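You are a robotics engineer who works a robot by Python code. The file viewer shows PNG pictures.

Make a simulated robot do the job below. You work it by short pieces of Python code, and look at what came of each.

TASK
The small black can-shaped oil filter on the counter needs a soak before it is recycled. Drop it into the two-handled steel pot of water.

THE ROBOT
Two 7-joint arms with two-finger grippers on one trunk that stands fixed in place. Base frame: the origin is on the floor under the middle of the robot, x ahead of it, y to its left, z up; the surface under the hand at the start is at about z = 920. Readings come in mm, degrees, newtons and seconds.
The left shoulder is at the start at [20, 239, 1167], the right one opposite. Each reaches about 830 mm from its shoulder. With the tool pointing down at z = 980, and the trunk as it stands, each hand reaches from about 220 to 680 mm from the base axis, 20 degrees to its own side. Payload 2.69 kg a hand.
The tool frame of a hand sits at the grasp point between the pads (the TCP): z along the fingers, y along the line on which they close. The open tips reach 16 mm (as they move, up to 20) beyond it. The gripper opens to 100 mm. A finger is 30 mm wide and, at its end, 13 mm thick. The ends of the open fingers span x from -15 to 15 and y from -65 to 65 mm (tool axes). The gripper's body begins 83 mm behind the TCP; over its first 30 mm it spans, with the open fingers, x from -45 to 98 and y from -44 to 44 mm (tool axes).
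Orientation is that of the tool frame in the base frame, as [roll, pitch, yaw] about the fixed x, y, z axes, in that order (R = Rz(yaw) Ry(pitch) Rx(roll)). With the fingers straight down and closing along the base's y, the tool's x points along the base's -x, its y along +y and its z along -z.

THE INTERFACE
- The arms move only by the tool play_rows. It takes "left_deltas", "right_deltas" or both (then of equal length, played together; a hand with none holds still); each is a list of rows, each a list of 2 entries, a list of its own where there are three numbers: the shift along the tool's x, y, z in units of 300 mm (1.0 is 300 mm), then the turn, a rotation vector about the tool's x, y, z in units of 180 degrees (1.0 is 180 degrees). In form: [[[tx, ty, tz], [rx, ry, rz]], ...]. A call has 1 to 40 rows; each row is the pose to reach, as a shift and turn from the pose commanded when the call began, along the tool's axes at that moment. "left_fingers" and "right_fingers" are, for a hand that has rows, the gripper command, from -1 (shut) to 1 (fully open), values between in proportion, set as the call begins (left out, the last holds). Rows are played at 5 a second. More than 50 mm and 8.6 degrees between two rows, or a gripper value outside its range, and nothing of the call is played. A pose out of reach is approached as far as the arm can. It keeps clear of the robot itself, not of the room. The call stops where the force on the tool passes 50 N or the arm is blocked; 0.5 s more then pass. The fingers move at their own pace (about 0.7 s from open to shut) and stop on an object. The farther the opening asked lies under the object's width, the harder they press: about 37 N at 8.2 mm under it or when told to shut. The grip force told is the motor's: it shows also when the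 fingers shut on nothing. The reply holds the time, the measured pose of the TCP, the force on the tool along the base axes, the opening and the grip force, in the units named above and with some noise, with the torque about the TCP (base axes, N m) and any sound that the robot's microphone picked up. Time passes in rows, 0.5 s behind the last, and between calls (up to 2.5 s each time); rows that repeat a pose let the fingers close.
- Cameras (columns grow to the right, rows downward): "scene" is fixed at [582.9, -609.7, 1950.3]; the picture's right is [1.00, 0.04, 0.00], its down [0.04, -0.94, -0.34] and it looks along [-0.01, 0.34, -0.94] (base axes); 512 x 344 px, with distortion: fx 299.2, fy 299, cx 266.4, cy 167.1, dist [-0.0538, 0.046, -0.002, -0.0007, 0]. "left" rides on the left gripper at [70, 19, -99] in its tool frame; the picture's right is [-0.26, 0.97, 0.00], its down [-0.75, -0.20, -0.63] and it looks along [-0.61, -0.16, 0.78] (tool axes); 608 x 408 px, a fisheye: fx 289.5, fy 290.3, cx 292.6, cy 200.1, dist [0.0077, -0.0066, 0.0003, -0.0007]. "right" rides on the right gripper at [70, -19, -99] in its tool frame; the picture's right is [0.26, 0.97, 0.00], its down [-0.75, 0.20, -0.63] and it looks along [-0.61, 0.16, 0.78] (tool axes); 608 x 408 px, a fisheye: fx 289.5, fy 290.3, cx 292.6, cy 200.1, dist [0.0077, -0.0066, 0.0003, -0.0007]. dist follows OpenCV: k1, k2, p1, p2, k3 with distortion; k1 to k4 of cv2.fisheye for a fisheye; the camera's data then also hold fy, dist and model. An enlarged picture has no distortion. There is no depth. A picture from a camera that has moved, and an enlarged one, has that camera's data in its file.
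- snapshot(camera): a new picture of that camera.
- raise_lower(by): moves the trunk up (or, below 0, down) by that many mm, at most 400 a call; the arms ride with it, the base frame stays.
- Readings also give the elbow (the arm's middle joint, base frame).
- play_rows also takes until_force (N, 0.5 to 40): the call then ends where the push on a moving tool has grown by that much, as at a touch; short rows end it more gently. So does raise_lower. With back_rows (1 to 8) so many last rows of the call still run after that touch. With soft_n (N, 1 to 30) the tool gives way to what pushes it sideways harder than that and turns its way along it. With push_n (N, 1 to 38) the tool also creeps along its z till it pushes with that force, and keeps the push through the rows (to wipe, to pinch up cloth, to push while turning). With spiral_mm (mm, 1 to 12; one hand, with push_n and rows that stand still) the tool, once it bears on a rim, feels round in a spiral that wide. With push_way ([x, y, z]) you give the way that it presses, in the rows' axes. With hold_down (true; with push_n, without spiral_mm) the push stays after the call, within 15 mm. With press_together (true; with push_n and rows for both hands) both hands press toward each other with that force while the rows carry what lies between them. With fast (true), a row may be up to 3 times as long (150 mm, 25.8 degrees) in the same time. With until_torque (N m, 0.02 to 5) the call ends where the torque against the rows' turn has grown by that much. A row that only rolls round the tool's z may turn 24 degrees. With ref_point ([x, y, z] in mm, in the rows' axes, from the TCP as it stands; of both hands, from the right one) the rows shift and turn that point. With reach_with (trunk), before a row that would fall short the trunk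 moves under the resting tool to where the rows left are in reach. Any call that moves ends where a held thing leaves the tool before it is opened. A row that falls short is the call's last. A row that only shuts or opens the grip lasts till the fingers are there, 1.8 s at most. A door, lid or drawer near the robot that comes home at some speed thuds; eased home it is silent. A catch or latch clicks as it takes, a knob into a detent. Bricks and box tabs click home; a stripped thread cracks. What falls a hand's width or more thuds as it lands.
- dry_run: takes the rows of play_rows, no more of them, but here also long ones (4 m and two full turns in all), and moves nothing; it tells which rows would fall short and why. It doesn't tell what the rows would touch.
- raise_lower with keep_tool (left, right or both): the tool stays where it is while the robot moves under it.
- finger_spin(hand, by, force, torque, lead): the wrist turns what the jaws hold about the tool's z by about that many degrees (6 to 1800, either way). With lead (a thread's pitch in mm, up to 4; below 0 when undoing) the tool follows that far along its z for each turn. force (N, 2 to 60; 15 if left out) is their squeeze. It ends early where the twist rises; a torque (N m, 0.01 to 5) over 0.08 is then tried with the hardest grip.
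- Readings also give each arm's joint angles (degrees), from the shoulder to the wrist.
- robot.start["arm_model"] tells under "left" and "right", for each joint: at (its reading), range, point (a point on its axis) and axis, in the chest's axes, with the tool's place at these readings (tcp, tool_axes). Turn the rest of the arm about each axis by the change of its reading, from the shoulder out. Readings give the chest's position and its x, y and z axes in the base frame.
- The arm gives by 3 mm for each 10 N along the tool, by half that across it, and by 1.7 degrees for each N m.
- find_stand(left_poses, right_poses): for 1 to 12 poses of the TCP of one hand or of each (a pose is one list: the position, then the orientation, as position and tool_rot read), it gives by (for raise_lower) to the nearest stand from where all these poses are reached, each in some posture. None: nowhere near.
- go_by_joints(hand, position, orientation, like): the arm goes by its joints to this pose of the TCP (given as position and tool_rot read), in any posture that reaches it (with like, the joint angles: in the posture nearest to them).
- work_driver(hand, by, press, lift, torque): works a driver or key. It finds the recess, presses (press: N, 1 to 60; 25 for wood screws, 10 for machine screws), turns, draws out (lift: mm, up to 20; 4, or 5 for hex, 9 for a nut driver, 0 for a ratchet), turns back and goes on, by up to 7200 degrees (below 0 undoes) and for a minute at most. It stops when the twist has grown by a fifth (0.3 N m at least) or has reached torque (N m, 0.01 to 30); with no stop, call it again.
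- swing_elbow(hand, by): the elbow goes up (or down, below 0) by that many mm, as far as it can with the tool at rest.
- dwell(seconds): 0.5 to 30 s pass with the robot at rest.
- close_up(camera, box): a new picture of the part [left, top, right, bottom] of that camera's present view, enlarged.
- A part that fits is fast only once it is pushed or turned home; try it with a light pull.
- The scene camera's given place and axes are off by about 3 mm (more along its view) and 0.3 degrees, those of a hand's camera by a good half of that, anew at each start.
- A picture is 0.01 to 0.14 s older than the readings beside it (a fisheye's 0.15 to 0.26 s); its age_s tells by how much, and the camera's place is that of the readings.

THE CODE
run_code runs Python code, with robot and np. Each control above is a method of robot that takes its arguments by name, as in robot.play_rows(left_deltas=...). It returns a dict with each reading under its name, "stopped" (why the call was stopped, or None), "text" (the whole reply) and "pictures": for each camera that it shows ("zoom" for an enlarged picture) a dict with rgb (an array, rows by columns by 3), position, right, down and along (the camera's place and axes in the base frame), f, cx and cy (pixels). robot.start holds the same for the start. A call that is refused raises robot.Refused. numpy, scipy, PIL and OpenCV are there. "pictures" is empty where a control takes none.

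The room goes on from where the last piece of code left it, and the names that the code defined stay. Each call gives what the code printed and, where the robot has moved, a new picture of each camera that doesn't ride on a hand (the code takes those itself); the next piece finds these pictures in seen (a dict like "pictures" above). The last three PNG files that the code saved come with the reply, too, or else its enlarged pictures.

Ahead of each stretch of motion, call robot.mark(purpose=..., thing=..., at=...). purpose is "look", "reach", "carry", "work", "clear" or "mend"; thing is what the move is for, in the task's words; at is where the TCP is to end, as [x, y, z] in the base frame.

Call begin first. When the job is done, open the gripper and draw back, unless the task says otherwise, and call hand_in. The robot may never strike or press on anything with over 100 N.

Request:
begin()

```text
The code runs in /workdir/runs/start0.
time: 0.0
left_position: [363.7, -33.2, 1273.8]
left_tool_rot: [179.8, 0.1, -179.9]
left_contact_force: [-0.8, -0.5, -0.7]
left_torque: [0.01, -0.01, -0.03]
left_gripper_width: 100.0
left_finger_force: 0.1
left_joint angles: [163.5, -6.7, 46.2, 75.6, -8.1, -87.5, 46.5]
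left_elbow: [130.5, 180.2, 1466.8]
right_position: [334.6, -427.2, 1270.7]
right_tool_rot: [-179.8, -1.3, -179.8]
right_contact_force: [-0.1, -0.1, 0.0]
right_torque: [0.01, -0.02, 0.0]
right_gripper_width: 99.8
right_finger_force: 0.1
right_joint angles: [171.9, 60.9, 41.0, 93.1, -55.8, -116.3, 23.8]
right_elbow: [66.9, -510.6, 1336.7]
trunk travel left (down, up): [-394.0, 296.0]
chest position: [20.1, 0.1, 1167.3]
chest axes: [[0.9999, 0.0001, -0.0172], [-0.0001, 1.0, 0.0001], [0.0172, -0.0001, 0.9999]]
at 0 s; pictures: scene
```

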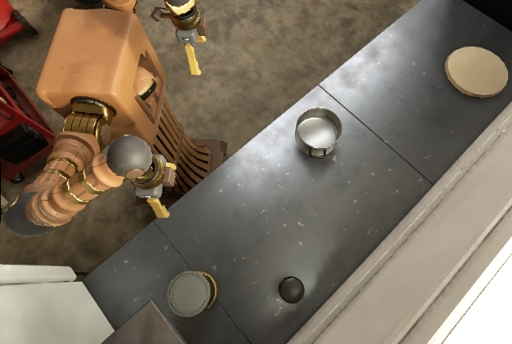

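```python
from PIL import Image
print(robot.start.keys())
print(robot.start['arm_model'])
s=robot.snapshot(camera='scene')
p=s['pictures']['scene']; print({k:v for k,v in p.items() if k!='rgb'})
Image.fromarray(p['rgb']).resize((1536,1032),Image.LANCZOS).save('scene.png')
for c in ['left','right']:
    q=robot.snapshot(camera=c)['pictures'][c]
    print({k:v for k,v in q.items() if k!='rgb'})
    Image.fromarray(q['rgb']).resize((1216,816),Image.LANCZOS).save(c+'.png')
```

```text
dict_keys(['stopped', 'text', 'time', 'left_position', 'left_tool_rot', 'left_contact_force', 'left_torque', 'left_gripper_width', 'left_finger_force', 'left_joint angles', 'left_elbow', 'right_position', 'right_tool_rot', 'right_contact_force', 'right_torque', 'right_gripper_width', 'right_finger_force', 'right_joint angles', 'right_elbow', 'trunk travel left (down, up)', 'chest position', 'chest axes', 'pictures', 'arm_model'])
{'left': {'at': [163.5, -6.74, 46.24, 75.65, -8.13, -87.52, 46.46], 'range': [[-66.0, 170.0], [-23.0, 147.0], [-147.0, 147.0], [2.0, 144.0], [-164.0, 164.0], [-115.0, 115.0], [-172.0, 172.0]], 'point': [[0.0, 169.9, 0.4], [0.0, 238.9, 0.4], [25.7, 227.6, 93.0], [104.7, 179.9, 301.0], [173.2, 112.8, 328.4], [312.8, -33.7, 324.1], [314.6, -33.5, 269.1]], 'axis': [[0.0, -1.0, 0.0001], [-0.9635, 0.0, 0.2675], [-0.2657, 0.1173, -0.9569], [0.7176, 0.6868, -0.1151], [-0.6895, 0.724, 0.0212], [-0.7243, -0.689, -0.0265], [-0.0344, -0.0023, 0.9994]], 'slides': [False, False, False, False, False, False, False], 'tcp': [319.8, -33.2, 119.2], 'tool_axes': [[-0.9994, -0.0002, -0.0344], [-0.0003, 1.0, 0.0022], [0.0344, 0.0023, -0.9994]]}, 'right': {'at': [171.93, 60.86, 41.02, 93.09, -55.8, -116.26, 23.82], 'range': [[-66.0, 170.0], [-23.0, 147.0], [-147.0, 147.0], [2.0, 144.0], [-164.0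, 164.0], [-115.0, 115.0], [-172.0, 172.0]], 'point': [[0.0, -169.7, 0.5], [0.0, -238.7, 0.5], [5.8, -323.2, 47.2], [43.6, -510.8, 170.4], [124.3, -501.2, 228.2], [289.2, -427.1, 319.0], [289.7, -427.3, 264.0]], 'axis': [[0.0, -1.0, 0.0001], [0.9924, 0.0, -0.1234], [0.0601, -0.8734, 0.4833], [-0.57, 0.3675, 0.7349], [0.815, 0.3663, 0.449], [0.4066, -0.9136, 0.0073], [0.0097, -0.0037, -0.9999]], 'slides': [False, False, False, False, False, False, False], 'tcp': [291.2, -427.9, 114.0], 'tool_axes': [[-0.9999, -0.0029, -0.0097], [-0.0029, 1.0, -0.0037], [0.0097, -0.0037, -0.9999]]}}
{'position': array([ 582.9, -609.7, 1950.3]), 'right': array([0.9992, 0.04  , 0.    ]), 'down': array([ 0.0376, -0.9395, -0.3404]), 'along': array([-0.0136,  0.3402, -0.9403]), 'f': 299.2, 'cx': 266.4, 'cy': 167.1, 'fy': 299.0, 'dist': array([-0.0538,  0.046 , -0.002 , -0.0007,  0.    ]), 'model': 'radial', 'age_s': 0.039}
{'position': array([ 294.5,  -14.9, 1373.8]), 'right': array([0.2571, 0.9663, 0.0014]), 'down': array([ 0.7502, -0.2005,  0.6302]), 'along': array([ 0.6092, -0.161 , -0.7765]), 'f': 289.5, 'cx': 292.6, 'cy': 200.1, 'fy': 290.3, 'dist': array([ 0.0077, -0.0066,  0.0003, -0.0007]), 'model': 'fisheye', 'age_s': 0.207}
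{'position': array([ 269.2, -445.5, 1370.5]), 'right': array([-0.2603,  0.9655,  0.0041]), 'down': array([0.7662, 0.2039, 0.6093]), 'along': array([ 0.5875,  0.1618, -0.7929]), 'f': 289.5, 'cx': 292.6, 'cy': 200.1, 'fy': 290.3, 'dist': array([ 0.0077, -0.0066,  0.0003, -0.0007]), 'model': 'fisheye', 'age_s': 0.203}
at 0 s; pictures: scene.png, left.png, right.png
```

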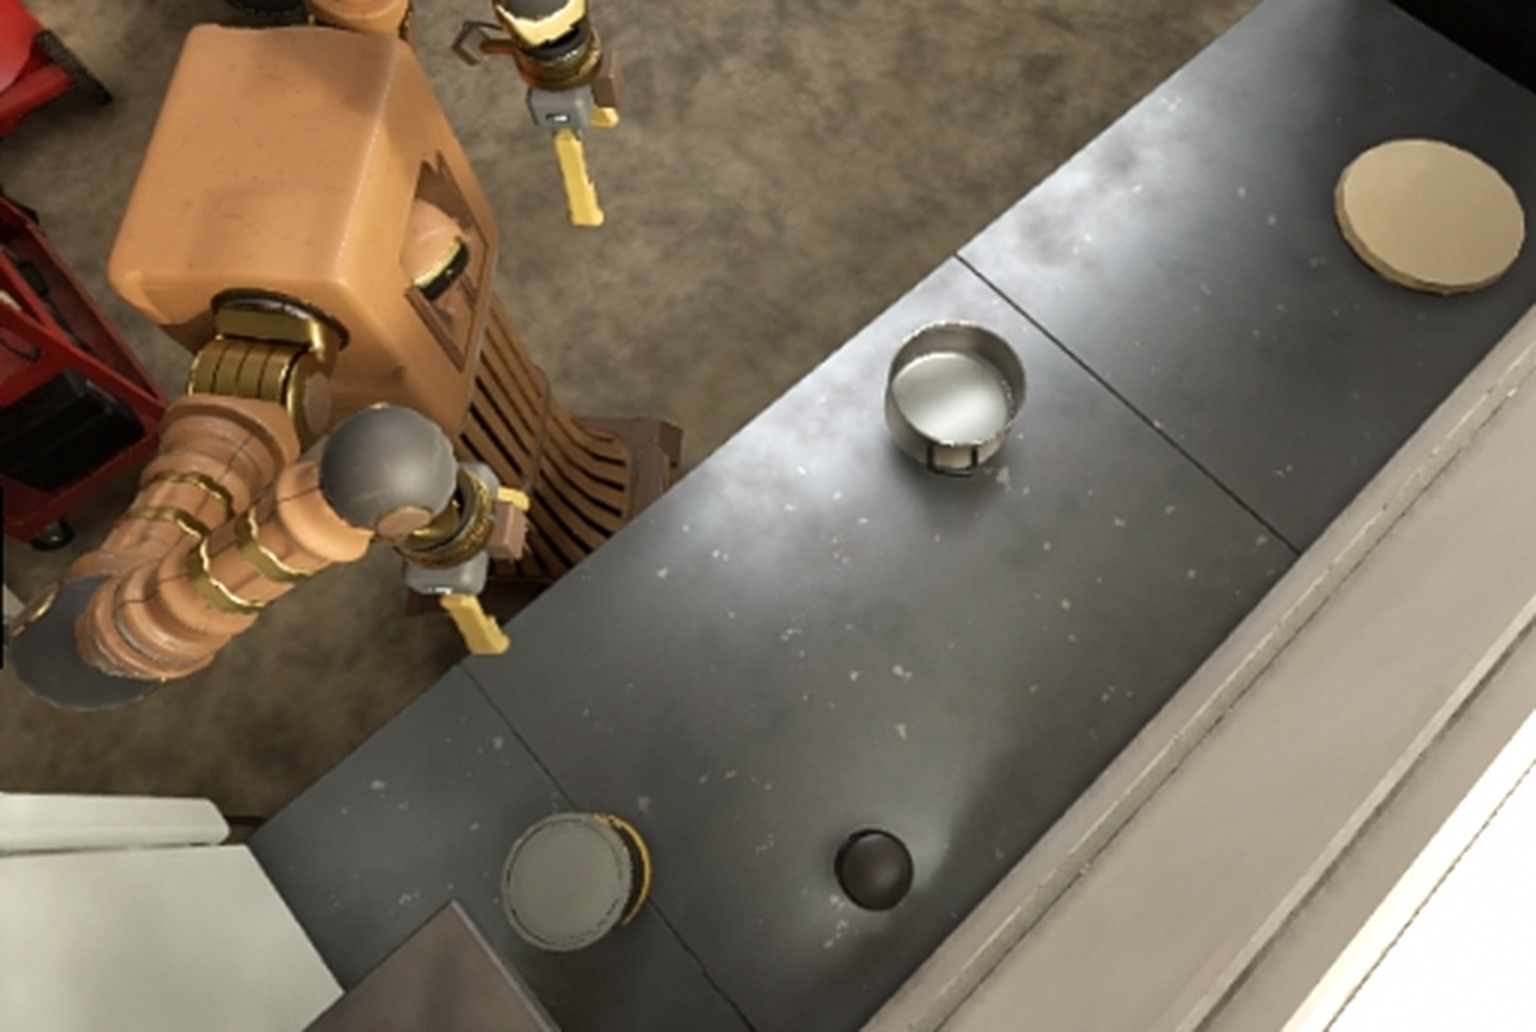

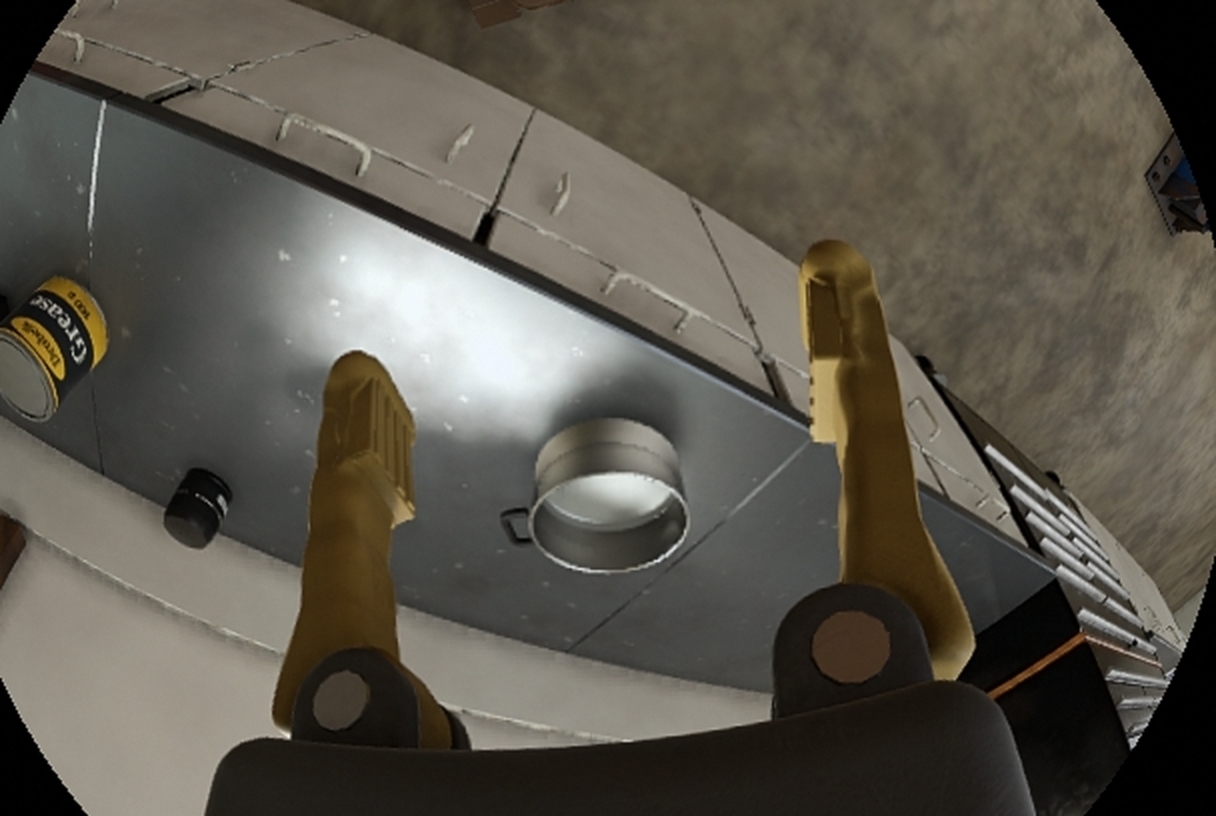

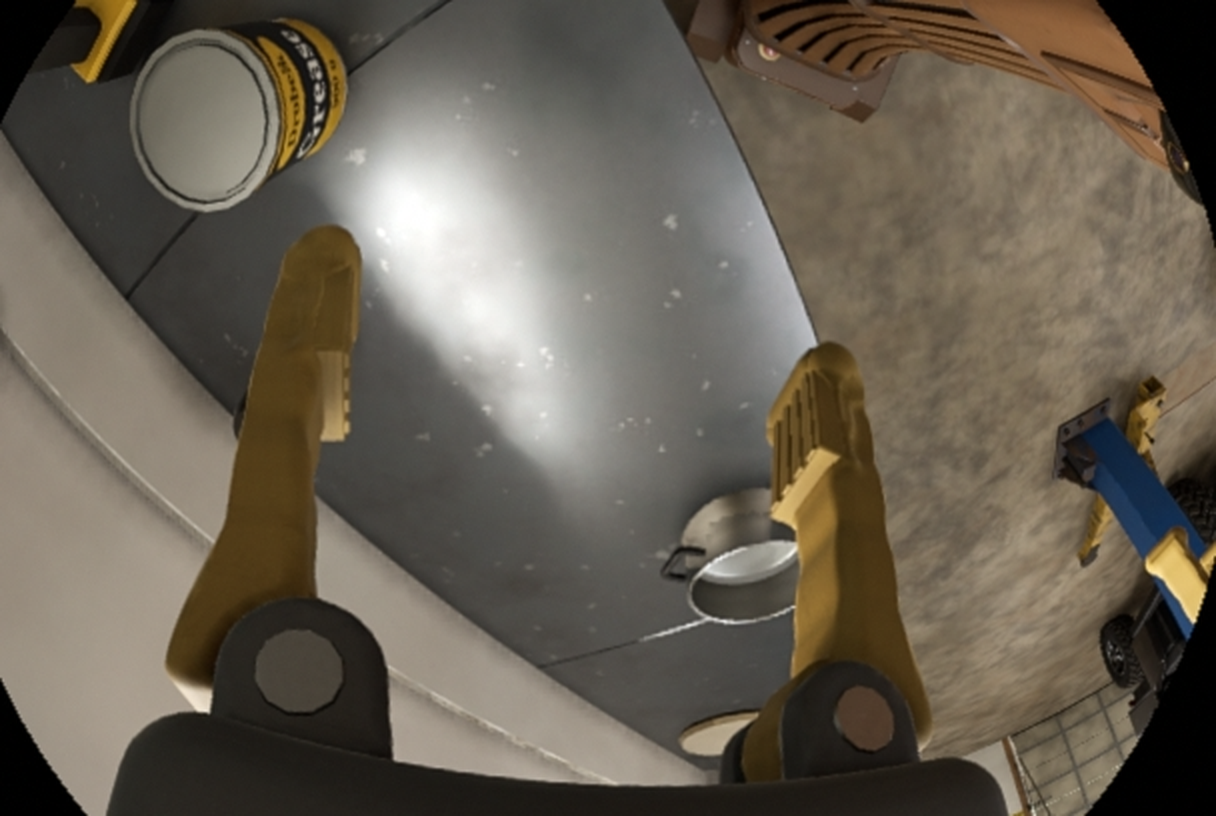

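```python
Z={}
def cu(name,cam,box):
    r=robot.close_up(camera=cam,box=box)
    q=r['pictures']['zoom']; Z[name]=q
    print(name,q['rgb'].shape,{k:v for k,v in q.items() if k!='rgb'})
    Image.fromarray(q['rgb']).save(name+'.png')
    return q
cu('s_pot','scene',[275,97,360,167])
cu('s_fil','scene',[255,260,330,320])
cu('l_pot','left',[240,190,370,300])
```

```text
s_pot (346, 512, 3) {'position': array([ 582.9, -609.7, 1950.3]), 'right': array([0.9992, 0.04  , 0.    ]), 'down': array([ 0.0376, -0.9395, -0.3404]), 'along': array([-0.0136,  0.3402, -0.9403]), 'f': 1465.4, 'cx': 4.1, 'cy': 345.5, 'age_s': 0.039}
s_fil (346, 512, 3) {'position': array([ 582.9, -609.7, 1950.3]), 'right': array([0.9992, 0.04  , 0.    ]), 'down': array([ 0.0376, -0.9395, -0.3404]), 'along': array([-0.0136,  0.3402, -0.9403]), 'f': 1670.8, 'cx': 107.8, 'cy': -522.5, 'age_s': 0.039}
l_pot (608, 608, 3) {'position': array([ 294.5,  -14.9, 1373.8]), 'right': array([0.2571, 0.9663, 0.0014]), 'down': array([ 0.7502, -0.2005,  0.6302]), 'along': array([ 0.6092, -0.161 , -0.7765]), 'f': 1275.5, 'cx': 244.0, 'cy': 92.4, 'age_s': 0.207}
at 0 s; pictures: s_pot.png, s_fil.png, l_pot.png
```

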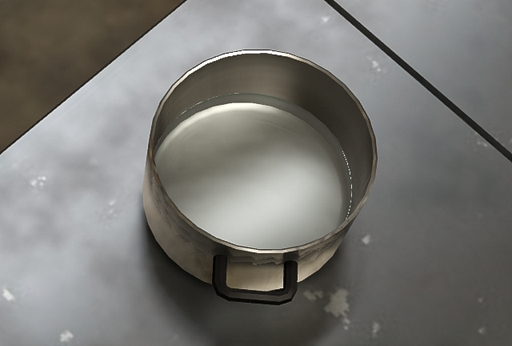

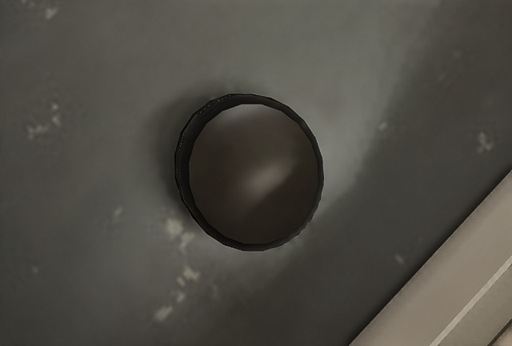

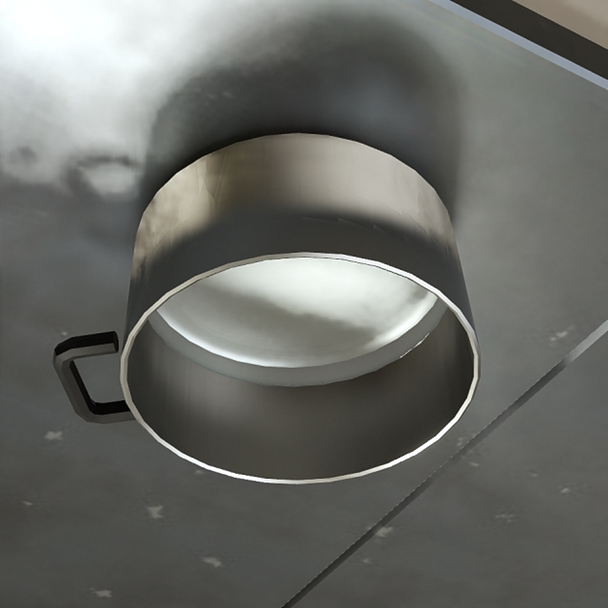

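```python
cu('l_fil','left',[65,220,135,290])
cu('l_far','left',[400,200,608,408])
cu('r_pot','right',[310,220,450,400])
```

```text
l_fil (608, 608, 3) {'position': array([ 294.5,  -14.9, 1373.8]), 'right': array([0.2571, 0.9663, 0.0014]), 'down': array([ 0.7502, -0.2005,  0.6302]), 'along': array([ 0.6092, -0.161 , -0.7765]), 'f': 1384.2, 'cx': 1445.9, 'cy': -33.8, 'age_s': 0.207}
l_far (608, 608, 3) {'position': array([ 294.5,  -14.9, 1373.8]), 'right': array([0.2571, 0.9663, 0.0014]), 'down': array([ 0.7502, -0.2005,  0.6302]), 'along': array([ 0.6092, -0.161 , -0.7765]), 'f': 283.4, 'cx': -0.1, 'cy': -0.1, 'age_s': 0.207}
r_pot (608, 608, 3) {'position': array([ 269.2, -445.5, 1370.5]), 'right': array([-0.2603,  0.9655,  0.0041]), 'down': array([0.7662, 0.2039, 0.6093]), 'along': array([ 0.5875,  0.1618, -0.7929]), 'f': 697.1, 'cx': 23.7, 'cy': -48.2, 'age_s': 0.203}
at 0 s; pictures: l_fil.png, l_far.png, r_pot.png
```

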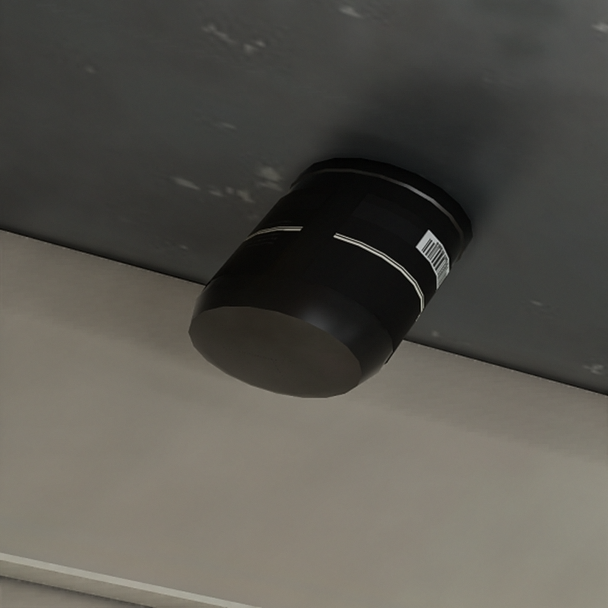

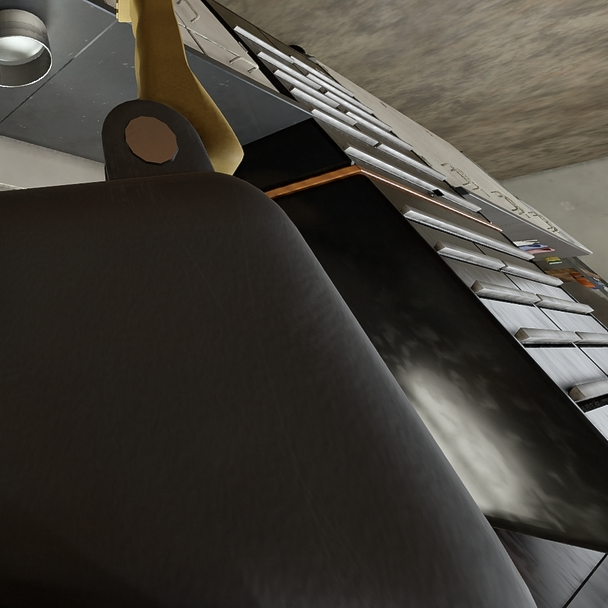

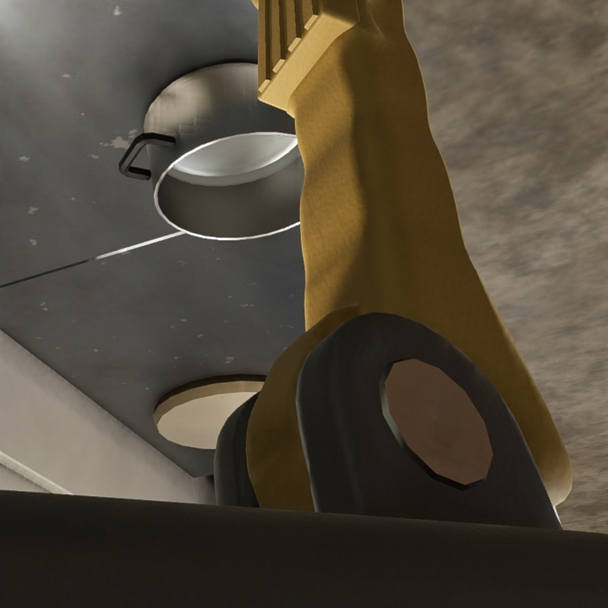

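```python
import cv2
from scipy.optimize import least_squares
from scipy.spatial.transform import Rotation as Rot
def ray(q,u,v):
    if 'dist' in q and q.get('model'):
        K=np.array([[q['f'],0,q['cx']],[0,q['fy'],q['cy']],[0,0,1]])
        pt=np.array([[[u,v]]],float)
        xy=(cv2.fisheye.undistortPoints(pt,K,np.array(q['dist'])) if q['model']=='fisheye' else cv2.undistortPoints(pt,K,np.array(q['dist'])))[0,0]
    else: xy=[(u-q['cx'])/q['f'],(v-q['cy'])/q['f']]
    d=xy[0]*q['right']+xy[1]*q['down']+q['along']
    return np.array(q['position']),d/np.linalg.norm(d)
def onz(q,u,v,z):
    o,d=ray(q,u,v); return o+d*(z-o[2])/d[2]
def proj(q,P):
    P=np.atleast_2d(P)-q['position']
    c=np.stack([P@q['right'],P@q['down'],P@q['along']],1)
    return np.stack([q['f']*c[:,0]/c[:,2]+q['cx'],q['f']*c[:,1]/c[:,2]+q['cy']],1)
def fitcirc(obs,x0):
    def res(x):
        r=[]
        for q,pts in obs:
            for u,v in pts:
                r.append(np.linalg.norm(onz(q,u,v,x[2])[:2]-x[:2])-x[3])
        return r
    s=least_squares(res,x0); return s.x,np.round(s.fun,1)
rim_s=[(250,49),(200,61),(163,97),(148,150),(160,194),(195,232),(260,252),(320,241),(362,199),(378,152),(363,102),(320,64)]
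rim_l=[(300,253),(230,263),(160,299),(121,370),(135,422),(200,467),(290,484),(380,471),(450,428),(480,365),(455,305),(380,262)]
print(fitcirc([(Z['s_pot'],rim_s),(Z['l_pot'],rim_l)],[750,-100,1000,80]))
top_s=[(250,103),(215,117),(195,143),(189,175),(200,213),(228,239),(255,244),(295,230),(318,190),(313,146),(285,113)]
top_l=[(240,306),(205,311),(190,333),(205,360),(250,387),(305,398),(345,393),(361,372),(345,343),(300,317)]
print(fitcirc([(Z['s_fil'],top_s),(Z['l_fil'],top_l)],[650,-650,1000,35]))
def tri(a,b):
    (o1,d1),(o2,d2)=a,b
    t=np.linalg.lstsq(np.stack([d1,-d2],1),o2-o1,rcond=None)[0]
    p1,p2=o1+t[0]*d1,o2+t[1]*d2
    return (p1+p2)/2,np.linalg.norm(p1-p2)
for z in [900,910,920]:
    print(z,[np.round(onz(Z['l_fil'],u,v,z)) for u,v in [(292,184),(310,166),(350,157),(400,167),(445,190),(470,218)]])
    print(z,[np.round(onz(Z['l_pot'],u,v,z)) for u,v in [(143,210),(200,157),(300,133),(400,159),(448,210)]])
```

```text
(array([ 748.8548206 , -109.72671697, 1007.85078672,   81.91965169]), array([-0.8,  0.3, -0.8,  0.5,  1.8,  2.4,  0.4,  0.1, -2.3,  0.9,  2. ,
        0.7, -0.6, -0.6, -1.3, -1.8,  0.2, -0.2, -0.2,  0.3, -1. , -0.5,
        0.1,  0.4]))
(array([ 662.64332913, -650.41859468, 1004.53821571,   34.32380422]), array([-0.6, -0.1,  0.7,  1.3,  1.8,  1.6,  0.3, -0.6, -1.5, -2. , -1.6,
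       -1.4, -2.2, -2.6, -0.7,  1.6,  1.1,  1.1,  0.9,  1.7,  1.3]))
900 [array([ 653., -712.,  900.]), array([ 644., -693.,  900.]), array([ 644., -669.,  900.]), array([ 656., -650.,  900.]), array([ 676., -641.,  900.]), array([ 698., -643.,  900.])]
900 [array([ 728., -184.,  900.]), array([ 701., -145.,  900.]), array([698., -93., 900.]), array([728., -49., 900.]), array([769., -31., 900.])]
910 [array([ 645., -697.,  910.]), array([ 637., -679.,  910.]), array([ 636., -655.,  910.]), array([ 649., -637.,  910.]), array([ 668., -627.,  910.]), array([ 689., -630.,  910.])]
910 [array([ 719., -180.,  910.]), array([ 692., -142.,  910.]), array([690., -92., 910.]), array([719., -48., 910.]), array([759., -31., 910.])]
920 [array([ 638., -682.,  920.]), array([ 629., -664.,  920.]), array([ 629., -641.,  920.]), array([ 641., -624.,  920.]), array([ 660., -614.,  920.]), array([ 681., -617.,  920.])]
920 [array([ 710., -177.,  920.]), array([ 684., -140.,  920.]), array([681., -90., 920.]), array([709., -47., 920.]), array([749., -31., 920.])]
at 0 s; pictures: none, as the robot has not moved
```

```python
print('wall foot',[np.round(onz(Z['s_fil'],u,v,920)) for u,v in [(350,345),(511,169)]],[np.round(onz(Z['l_fil'],u,v,920)) for u,v in [(0,229),(607,395)]])
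cu('s_low','scene',[0,200,260,344])
cu('l_left','left',[0,100,160,380])
cu('r_left','right',[0,0,200,260])
```

```text
wall foot [array([ 722., -740.,  920.]), array([ 815., -647.,  920.])] [array([ 627., -848.,  920.]), array([ 829., -645.,  920.])]
s_low (346, 512, 3) {'position': array([ 582.9, -609.7, 1950.3]), 'right': array([0.9992, 0.04  , 0.    ]), 'down': array([ 0.0376, -0.9395, -0.3404]), 'along': array([-0.0136,  0.3402, -0.9403]), 'f': 582.3, 'cx': 524.4, 'cy': -8.5, 'age_s': 0.039}
l_left (608, 608, 3) {'position': array([ 294.5,  -14.9, 1373.8]), 'right': array([0.2571, 0.9663, 0.0014]), 'down': array([ 0.7502, -0.2005,  0.6302]), 'along': array([ 0.6092, -0.161 , -0.7765]), 'f': 222.5, 'cx': 477.0, 'cy': 130.6, 'age_s': 0.207}
r_left (608, 608, 3) {'position': array([ 269.2, -445.5, 1370.5]), 'right': array([-0.2603,  0.9655,  0.0041]), 'down': array([0.7662, 0.2039, 0.6093]), 'along': array([ 0.5875,  0.1618, -0.7929]), 'f': 245.3, 'cx': 525.8, 'cy': 525.8, 'age_s': 0.203}
at 0 s; pictures: s_low.png, l_left.png, r_left.png
```

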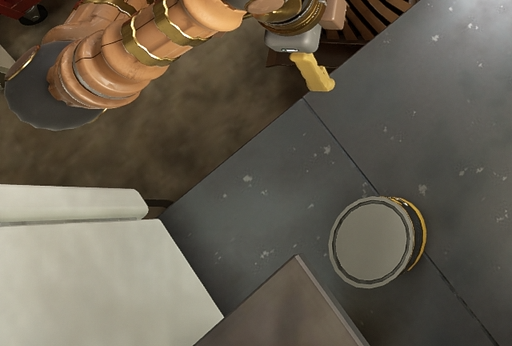

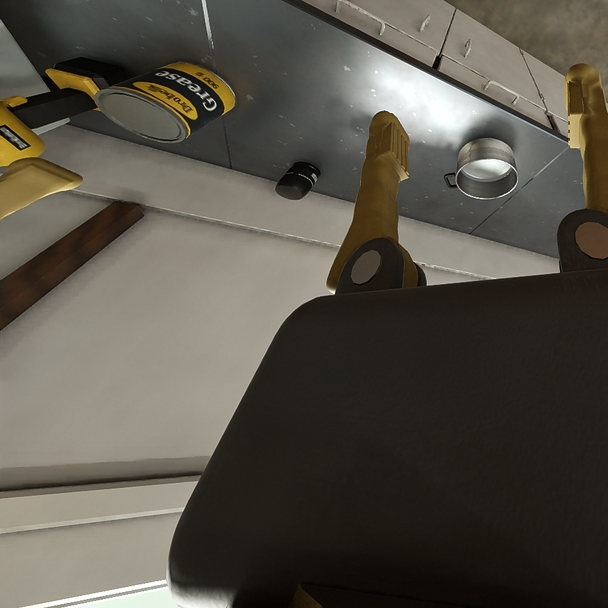

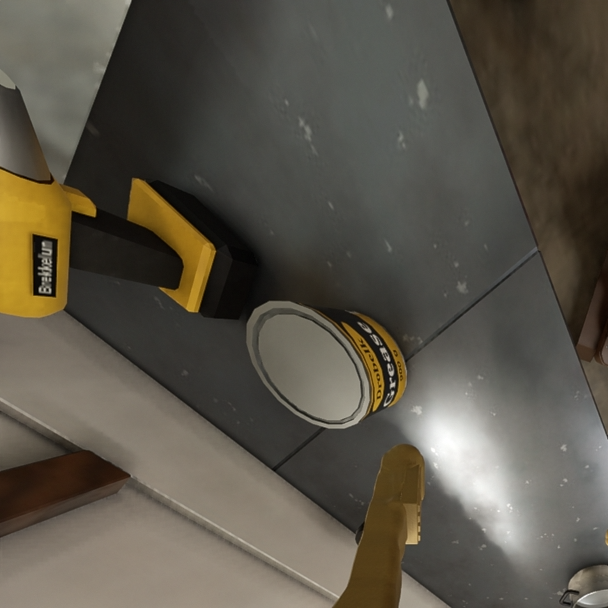

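```python
print('post',tri(ray(Z['l_left'],145,207),ray(Z['r_left'],132,477)),tri(ray(Z['l_left'],115,200),ray(Z['r_left'],85,450)))
print('grease',fitcirc([(Z['s_low'],[(372,196),(340,213),(329,245),(345,280),(372,288),(403,268),(414,237),(400,205)]),(Z['r_left'],[(275,301),(247,325),(262,380),(300,418),(340,428),(371,400),(355,350),(320,315)])],[380,-650,1050,60]))
print('shelf corner',[np.round(onz(Z['s_low'],298,255,z)) for z in (1300,1400,1500,1600,1700)])
print('water',fitcirc([(Z['s_pot'],[(200,102),(240,94),(285,100),(330,131),(347,165),(352,200)]),(Z['l_pot'],[(165,343),(220,374),(290,386),(360,376),(410,352),(430,335)])],[749,-110,950,80]))
print('seam',tri(ray(Z['s_low'],303,97),ray(Z['r_left'],539,249)))
AM=robot.start['arm_model']['right']
CP=np.array(robot.start['chest position']); CA=np.array(robot.start['chest axes'])
def fk(q,CP=CP):
    R=np.eye(3); t=np.zeros(3); pts=[]
    for i in range(7):
        p=np.array(AM['point'][i]); a=np.array(AM['axis'][i]); a=a/np.linalg.norm(a)
        pts.append(R@p+t)
        Ri=Rot.from_rotvec(a*np.radians(q[i]-AM['at'][i])).as_matrix()
        t=t+R@(p-Ri@p); R=R@Ri
    tcp=R@np.array(AM['tcp'])+t; T=R@np.array(AM['tool_axes']).T
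    return CA.T@tcp+CP, CA.T@T, np.array(pts)@CA+CP
print(fk(AM['at']))
def Rtool(az,tilt,roll=0):
    # fingers point outward at azimuth az, tilt from straight down
    R0=np.diag([-1.,1,-1])
    return Rot.from_euler('z',az,degrees=True).as_matrix()@Rot.from_euler('y',-tilt,degrees=True).as_matrix()@R0@Rot.from_euler('z',roll,degrees=True).as_matrix()
def rpy(R): return Rot.from_matrix(R).as_euler('xyz',degrees=True)
for tilt in (40,45,50,55,60):
  for roll in (0,180):
    a=[662,-651,978]+list(rpy(Rtool(-33,tilt,roll))); b=[752,-110,995]+list(rpy(Rtool(10,tilt,roll)))
    print(tilt,roll,robot.find_stand(right_poses=[a])['text'],'|',robot.find_stand(right_poses=[b])['text'])
```

```text
post (array([ 553.6443291 , -918.58629039, 1067.77973148]), np.float64(5.872823209070617)) (array([ 511.40562944, -930.27571019, 1077.30627494]), np.float64(0.8520766463032233))
grease (array([ 364.50356177, -670.35102486, 1041.82727306,   61.29359658]), array([-0.5, -0.3, -1.6, -1.4,  0.1, -1. ,  0.6,  0.4,  0.8,  1.2,  0.5,
        1.1, -1.9,  0.8,  0.5,  0.6]))
shelf corner [array([ 354., -669., 1300.]), array([ 389., -660., 1400.]), array([ 424., -651., 1500.]), array([ 460., -642., 1600.]), array([ 495., -633., 1700.])]
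water (array([ 749.35068967, -109.70803999,  952.66578878,   76.03750819]), array([ 0.4, -1.1, -0.2, -0. , -1.2,  0.5,  0.6, -0.6, -0.5,  0.1,  0.8,
        1.2]))
seam (array([ 178.91529929, -449.50752922,  906.26165681]), np.float64(2.980259419458646))
(array([ 313.27447, -427.78228, 1276.23717]), array([[-0.99996656, -0.00306335, -0.00749888],
       [-0.00299902,  1.00000008, -0.00359904],
       [ 0.00749896, -0.00354975, -0.99996722]]), array([[  20.12557, -169.60005, 1167.78298],
       [  20.13247, -238.60005, 1167.77608],
       [  26.74358, -323.10414, 1214.3632 ],
       [  66.6776 , -510.71268, 1336.88196],
       [ 148.36273, -501.11039, 1393.2891 ],
       [ 314.80059, -427.00298, 1481.25115],
       [ 314.35456, -427.19743, 1426.24803]]))
40 0 by: None | by: None
40 180 by: None | by: None
45 0 by: None | by: None
45 180 by: None | by: None
50 0 by: None | by: 0.0
50 180 by: None | by: 0.0
55 0 by: None | by: 0.0
55 180 by: None | by: 0.0
60 0 by: -100.0 | by: 0.0
60 180 by: -100.0 | by: 0.0
at 0 s; pictures: scene
```

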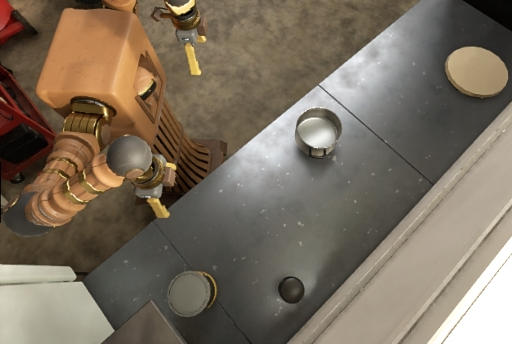

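```python
from PIL import ImageDraw
st=robot.start
def pose(r,h='right'):
    return np.array(r[h+'_position']),Rot.from_euler('xyz',r[h+'_tool_rot'],degrees=True).as_matrix()
def overlay(q,name,sets,sc=2):
    im=Image.fromarray(q['rgb']); im=im.resize((im.width*sc,im.height*sc),Image.LANCZOS); d=ImageDraw.Draw(im)
    for P,col in sets:
        uv=(proj(q,P)+0.5)*sc
        d.line([tuple(x) for x in uv],fill=col,width=1)
    im.save(name+'.png')
def tips(p,R):
    return [np.array([[-15,s*50,16],[15,s*50,16],[15,s*65,16],[-15,s*65,16],[-15,s*50,16]])@R.T+p for s in (1,-1)]
q=cu('s_rh','scene',[110,140,200,230])
p,R=pose(st); pm,Rm,_=fk(AM['at'])
overlay(q,'s_rh',[(t,'red') for t in tips(p,R)]+[(t,'cyan') for t in tips(pm,Rm)],3)
q=cu('s_lh','scene',[140,0,230,90])
p,R=pose(st,'left'); AL=st['arm_model']['left']; pm=CA.T@np.array(AL['tcp'])+CP
overlay(q,'s_lh',[(t,'red') for t in tips(p,R)]+[(t,'cyan') for t in tips(pm,R)],3)
print(robot.snapshot(camera='right')['text'])
```

```text
s_rh (346, 512, 3) {'position': array([ 582.9, -609.7, 1950.3]), 'right': array([0.9992, 0.04  , 0.    ]), 'down': array([ 0.0376, -0.9395, -0.3404]), 'along': array([-0.0136,  0.3402, -0.9403]), 'f': 1135.0, 'cx': 682.3, 'cy': 103.1, 'age_s': 0.039}
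s_lh (346, 512, 3) {'position': array([ 582.9, -609.7, 1950.3]), 'right': array([0.9992, 0.04  , 0.    ]), 'down': array([ 0.0376, -0.9395, -0.3404]), 'along': array([-0.0136,  0.3402, -0.9403]), 'f': 1127.7, 'cx': 565.7, 'cy': 636.9, 'age_s': 0.039}
taken
at 0 s; pictures: s_rh.png, s_lh.png
```

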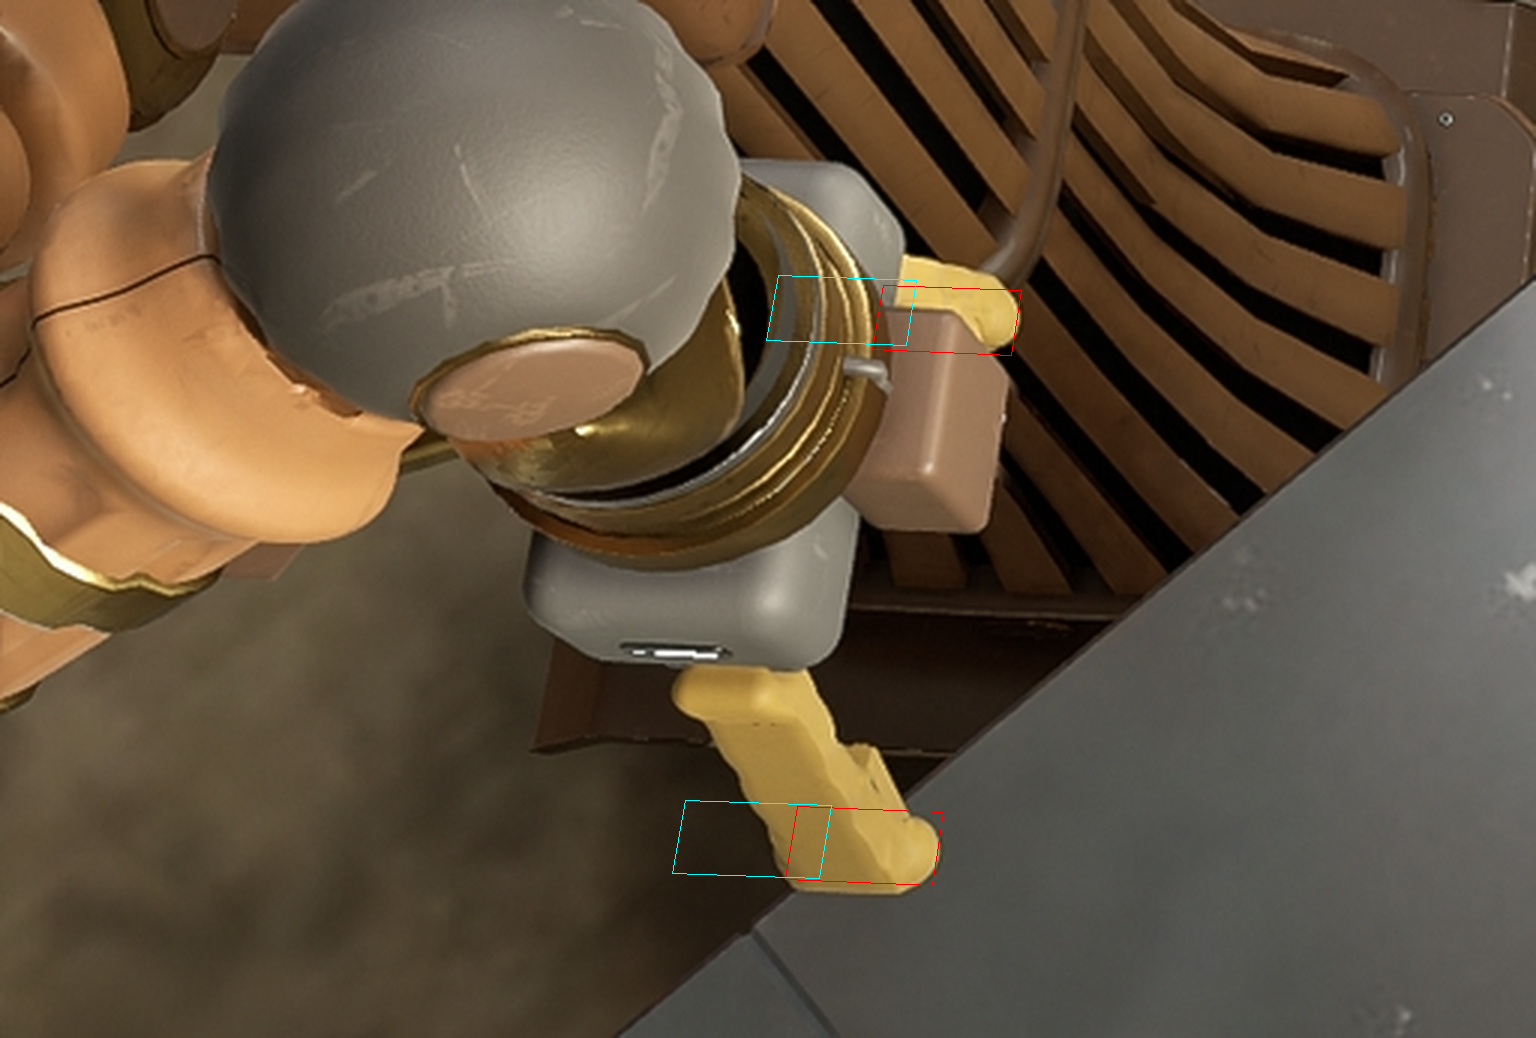

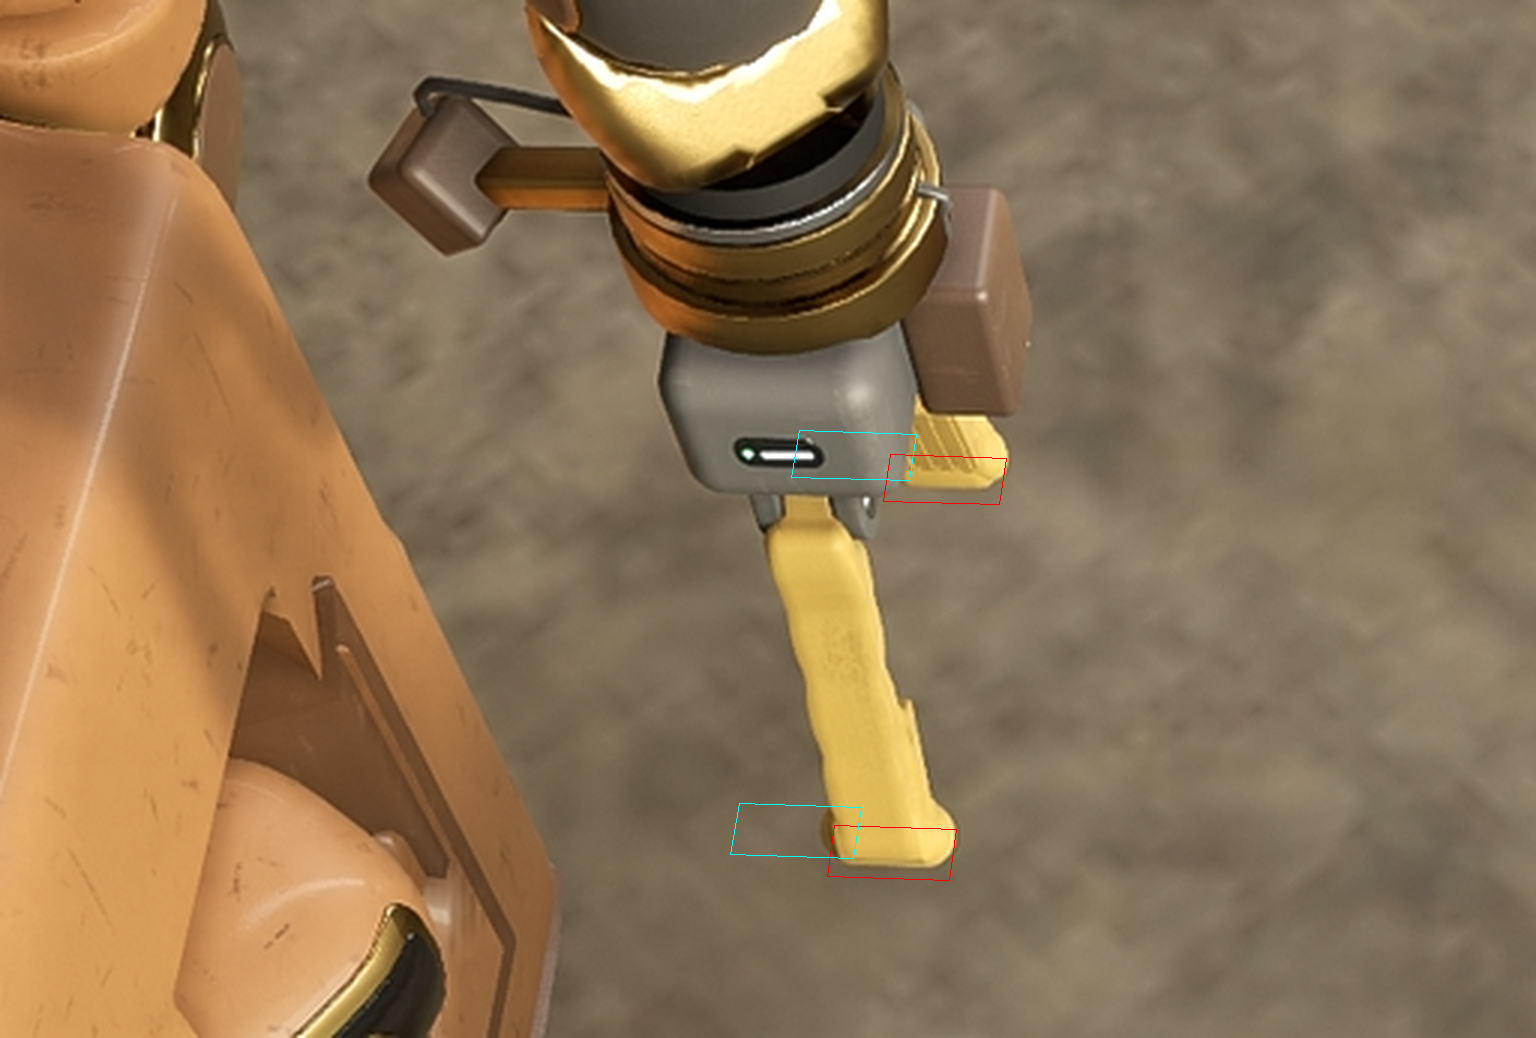

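```python
pl,Rl=pose(st,'left')
def ony(q,u,v,y):
    o,d=ray(q,u,v); return o+d*(y-o[1])/d[1]
for uv in [(370,178),(448,254),(505,215),(455,95),(418,95),(660,385),(700,485),(905,485),(1015,412),(990,295)]:
    print(uv,[np.round(Rl.T@(ony(Z['s_lh'],uv[0]/3,uv[1]/3,pl[1]+dy)-pl)) for dy in (-35,-15,5,19)])
def circ(c,r,z): 
    a=np.linspace(0,2*np.pi,60); return np.stack([c[0]+r*np.cos(a),c[1]+r*np.sin(a),0*a+z],1)
for n in ('s_fil','l_fil'):
    overlay(Z[n],n+'_o',[(circ((662.6,-650.4),34,1004.5),'red'),(circ((662.6,-650.4),41,920),'cyan'),(circ((662.6,-650.4),40,992),'lime')])
def delta(p0,R0,p,R):
    return [list(map(float,R0.T@(np.array(p)-p0)/300)),list(map(float,Rot.from_matrix(R0.T@R).as_rotvec()/np.pi))]
p0,R0=pose(st)
for tilt in (58,62,66,70):
    print(tilt,robot.dry_run(right_deltas=[delta(p0,R0,[580,-597,1040],Rtool(-33,tilt)),delta(p0,R0,[663,-651,980],Rtool(-33,tilt))])['text'])
```

```text
(370, 178) [array([  66.,  -34., -162.]), array([  77.,  -14., -143.]), array([  87.,    6., -124.]), array([  95.,   20., -110.])]
(448, 254) [array([  57.,  -34., -143.]), array([  67.,  -14., -124.]), array([  77.,    5., -104.]), array([ 85.,  19., -90.])]
(505, 215) [array([  42.,  -34., -154.]), array([  51.,  -14., -134.]), array([  61.,    6., -115.]), array([  68.,   19., -101.])]
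(455, 95) [array([  42.,  -34., -182.]), array([  52.,  -14., -164.]), array([  61.,    6., -146.]), array([  68.,   20., -133.])]
(418, 95) [array([  49.,  -34., -182.]), array([  59.,  -14., -164.]), array([  69.,    6., -145.]), array([  76.,   20., -133.])]
(660, 385) [array([  23.,  -35., -110.]), array([ 32., -15., -89.]), array([ 41.,   5., -68.]), array([ 48.,  19., -53.])]
(700, 485) [array([ 23., -35., -81.]), array([ 32., -15., -59.]), array([ 41.,   5., -37.]), array([ 47.,  19., -21.])]
(905, 485) [array([-23., -35., -83.]), array([-16., -15., -61.]), array([ -9.,   5., -39.]), array([ -3.,  19., -23.])]
(1015, 412) [array([ -52.,  -35., -105.]), array([-45., -15., -84.]), array([-39.,   5., -63.]), array([-35.,  19., -48.])]
(990, 295) [array([ -53.,  -35., -137.]), array([ -46.,  -15., -117.]), array([-40.,   5., -97.]), array([-36.,  19., -83.])]
58 every row is in reach
62 every row is in reach
66 every row is in reach
70 every row is in reach
at 0 s; pictures: scene, s_fil_o.png, l_fil_o.png
```

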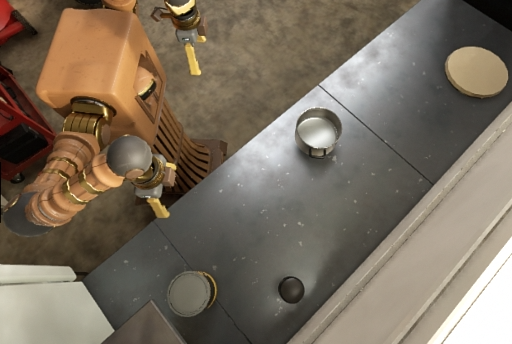

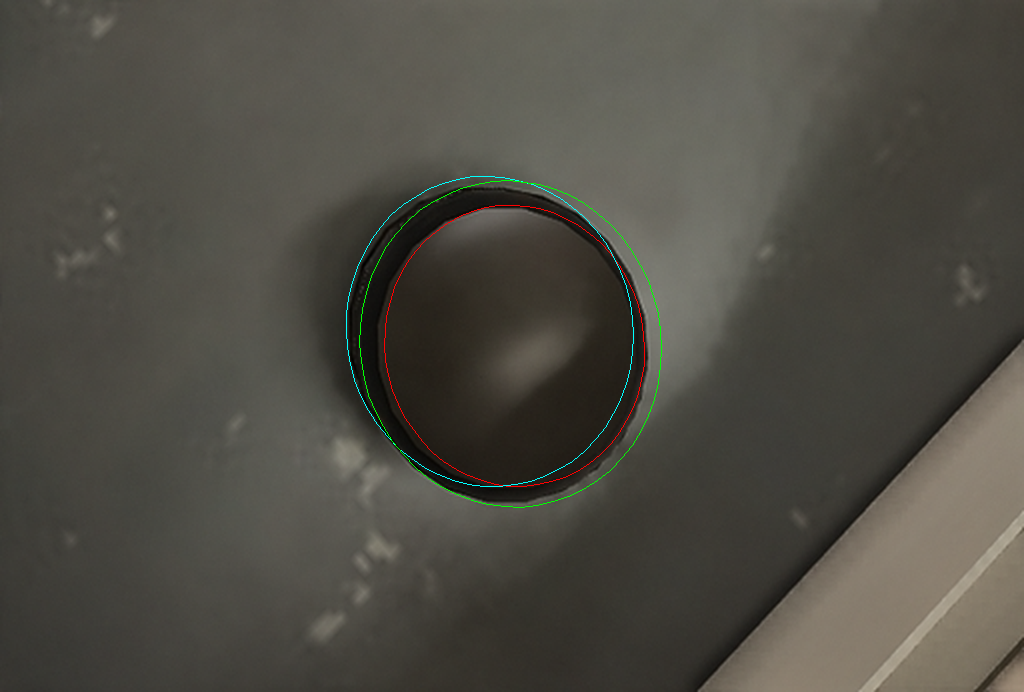

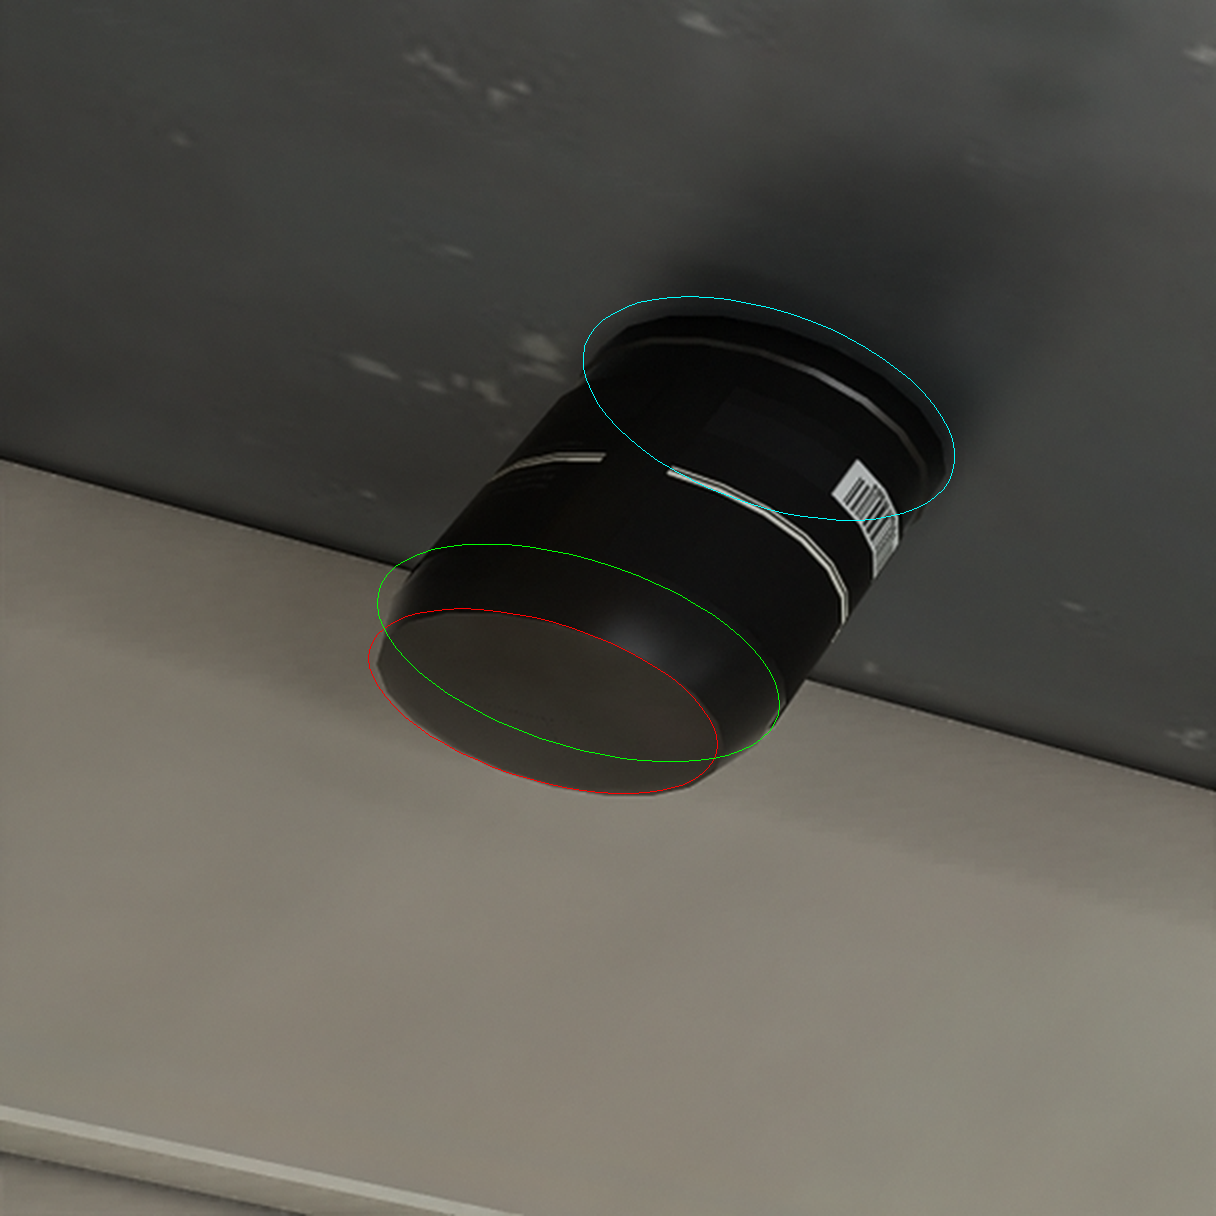

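```python
for tilt in (46,50,53,56):
    print(tilt,robot.dry_run(right_deltas=[delta(p0,R0,[590,-603,1040],Rtool(-33,tilt)),delta(p0,R0,[664,-652,978],Rtool(-33,tilt))])['text'])
for t2 in (38,42,46,50):
    print('pot',t2,robot.dry_run(right_deltas=[delta(p0,R0,[590,-603,1040],Rtool(-33,58)),delta(p0,R0,[664,-652,978],Rtool(-33,58)),delta(p0,R0,[655,-620,1080],Rtool(-31,58)),delta(p0,R0,[720,-350,1110],Rtool(-9,54)),delta(p0,R0,[750,-110,1110],Rtool(10,t2+2)),delta(p0,R0,[752,-110,990],Rtool(10,t2))])['text'])
```

```text
46 every row is in reach
50 every row is in reach
53 every row is in reach
56 every row is in reach
pot 38 every row is in reach
pot 42 every row is in reach
pot 46 every row is in reach
pot 50 every row is in reach
at 0 s; pictures: scene
```

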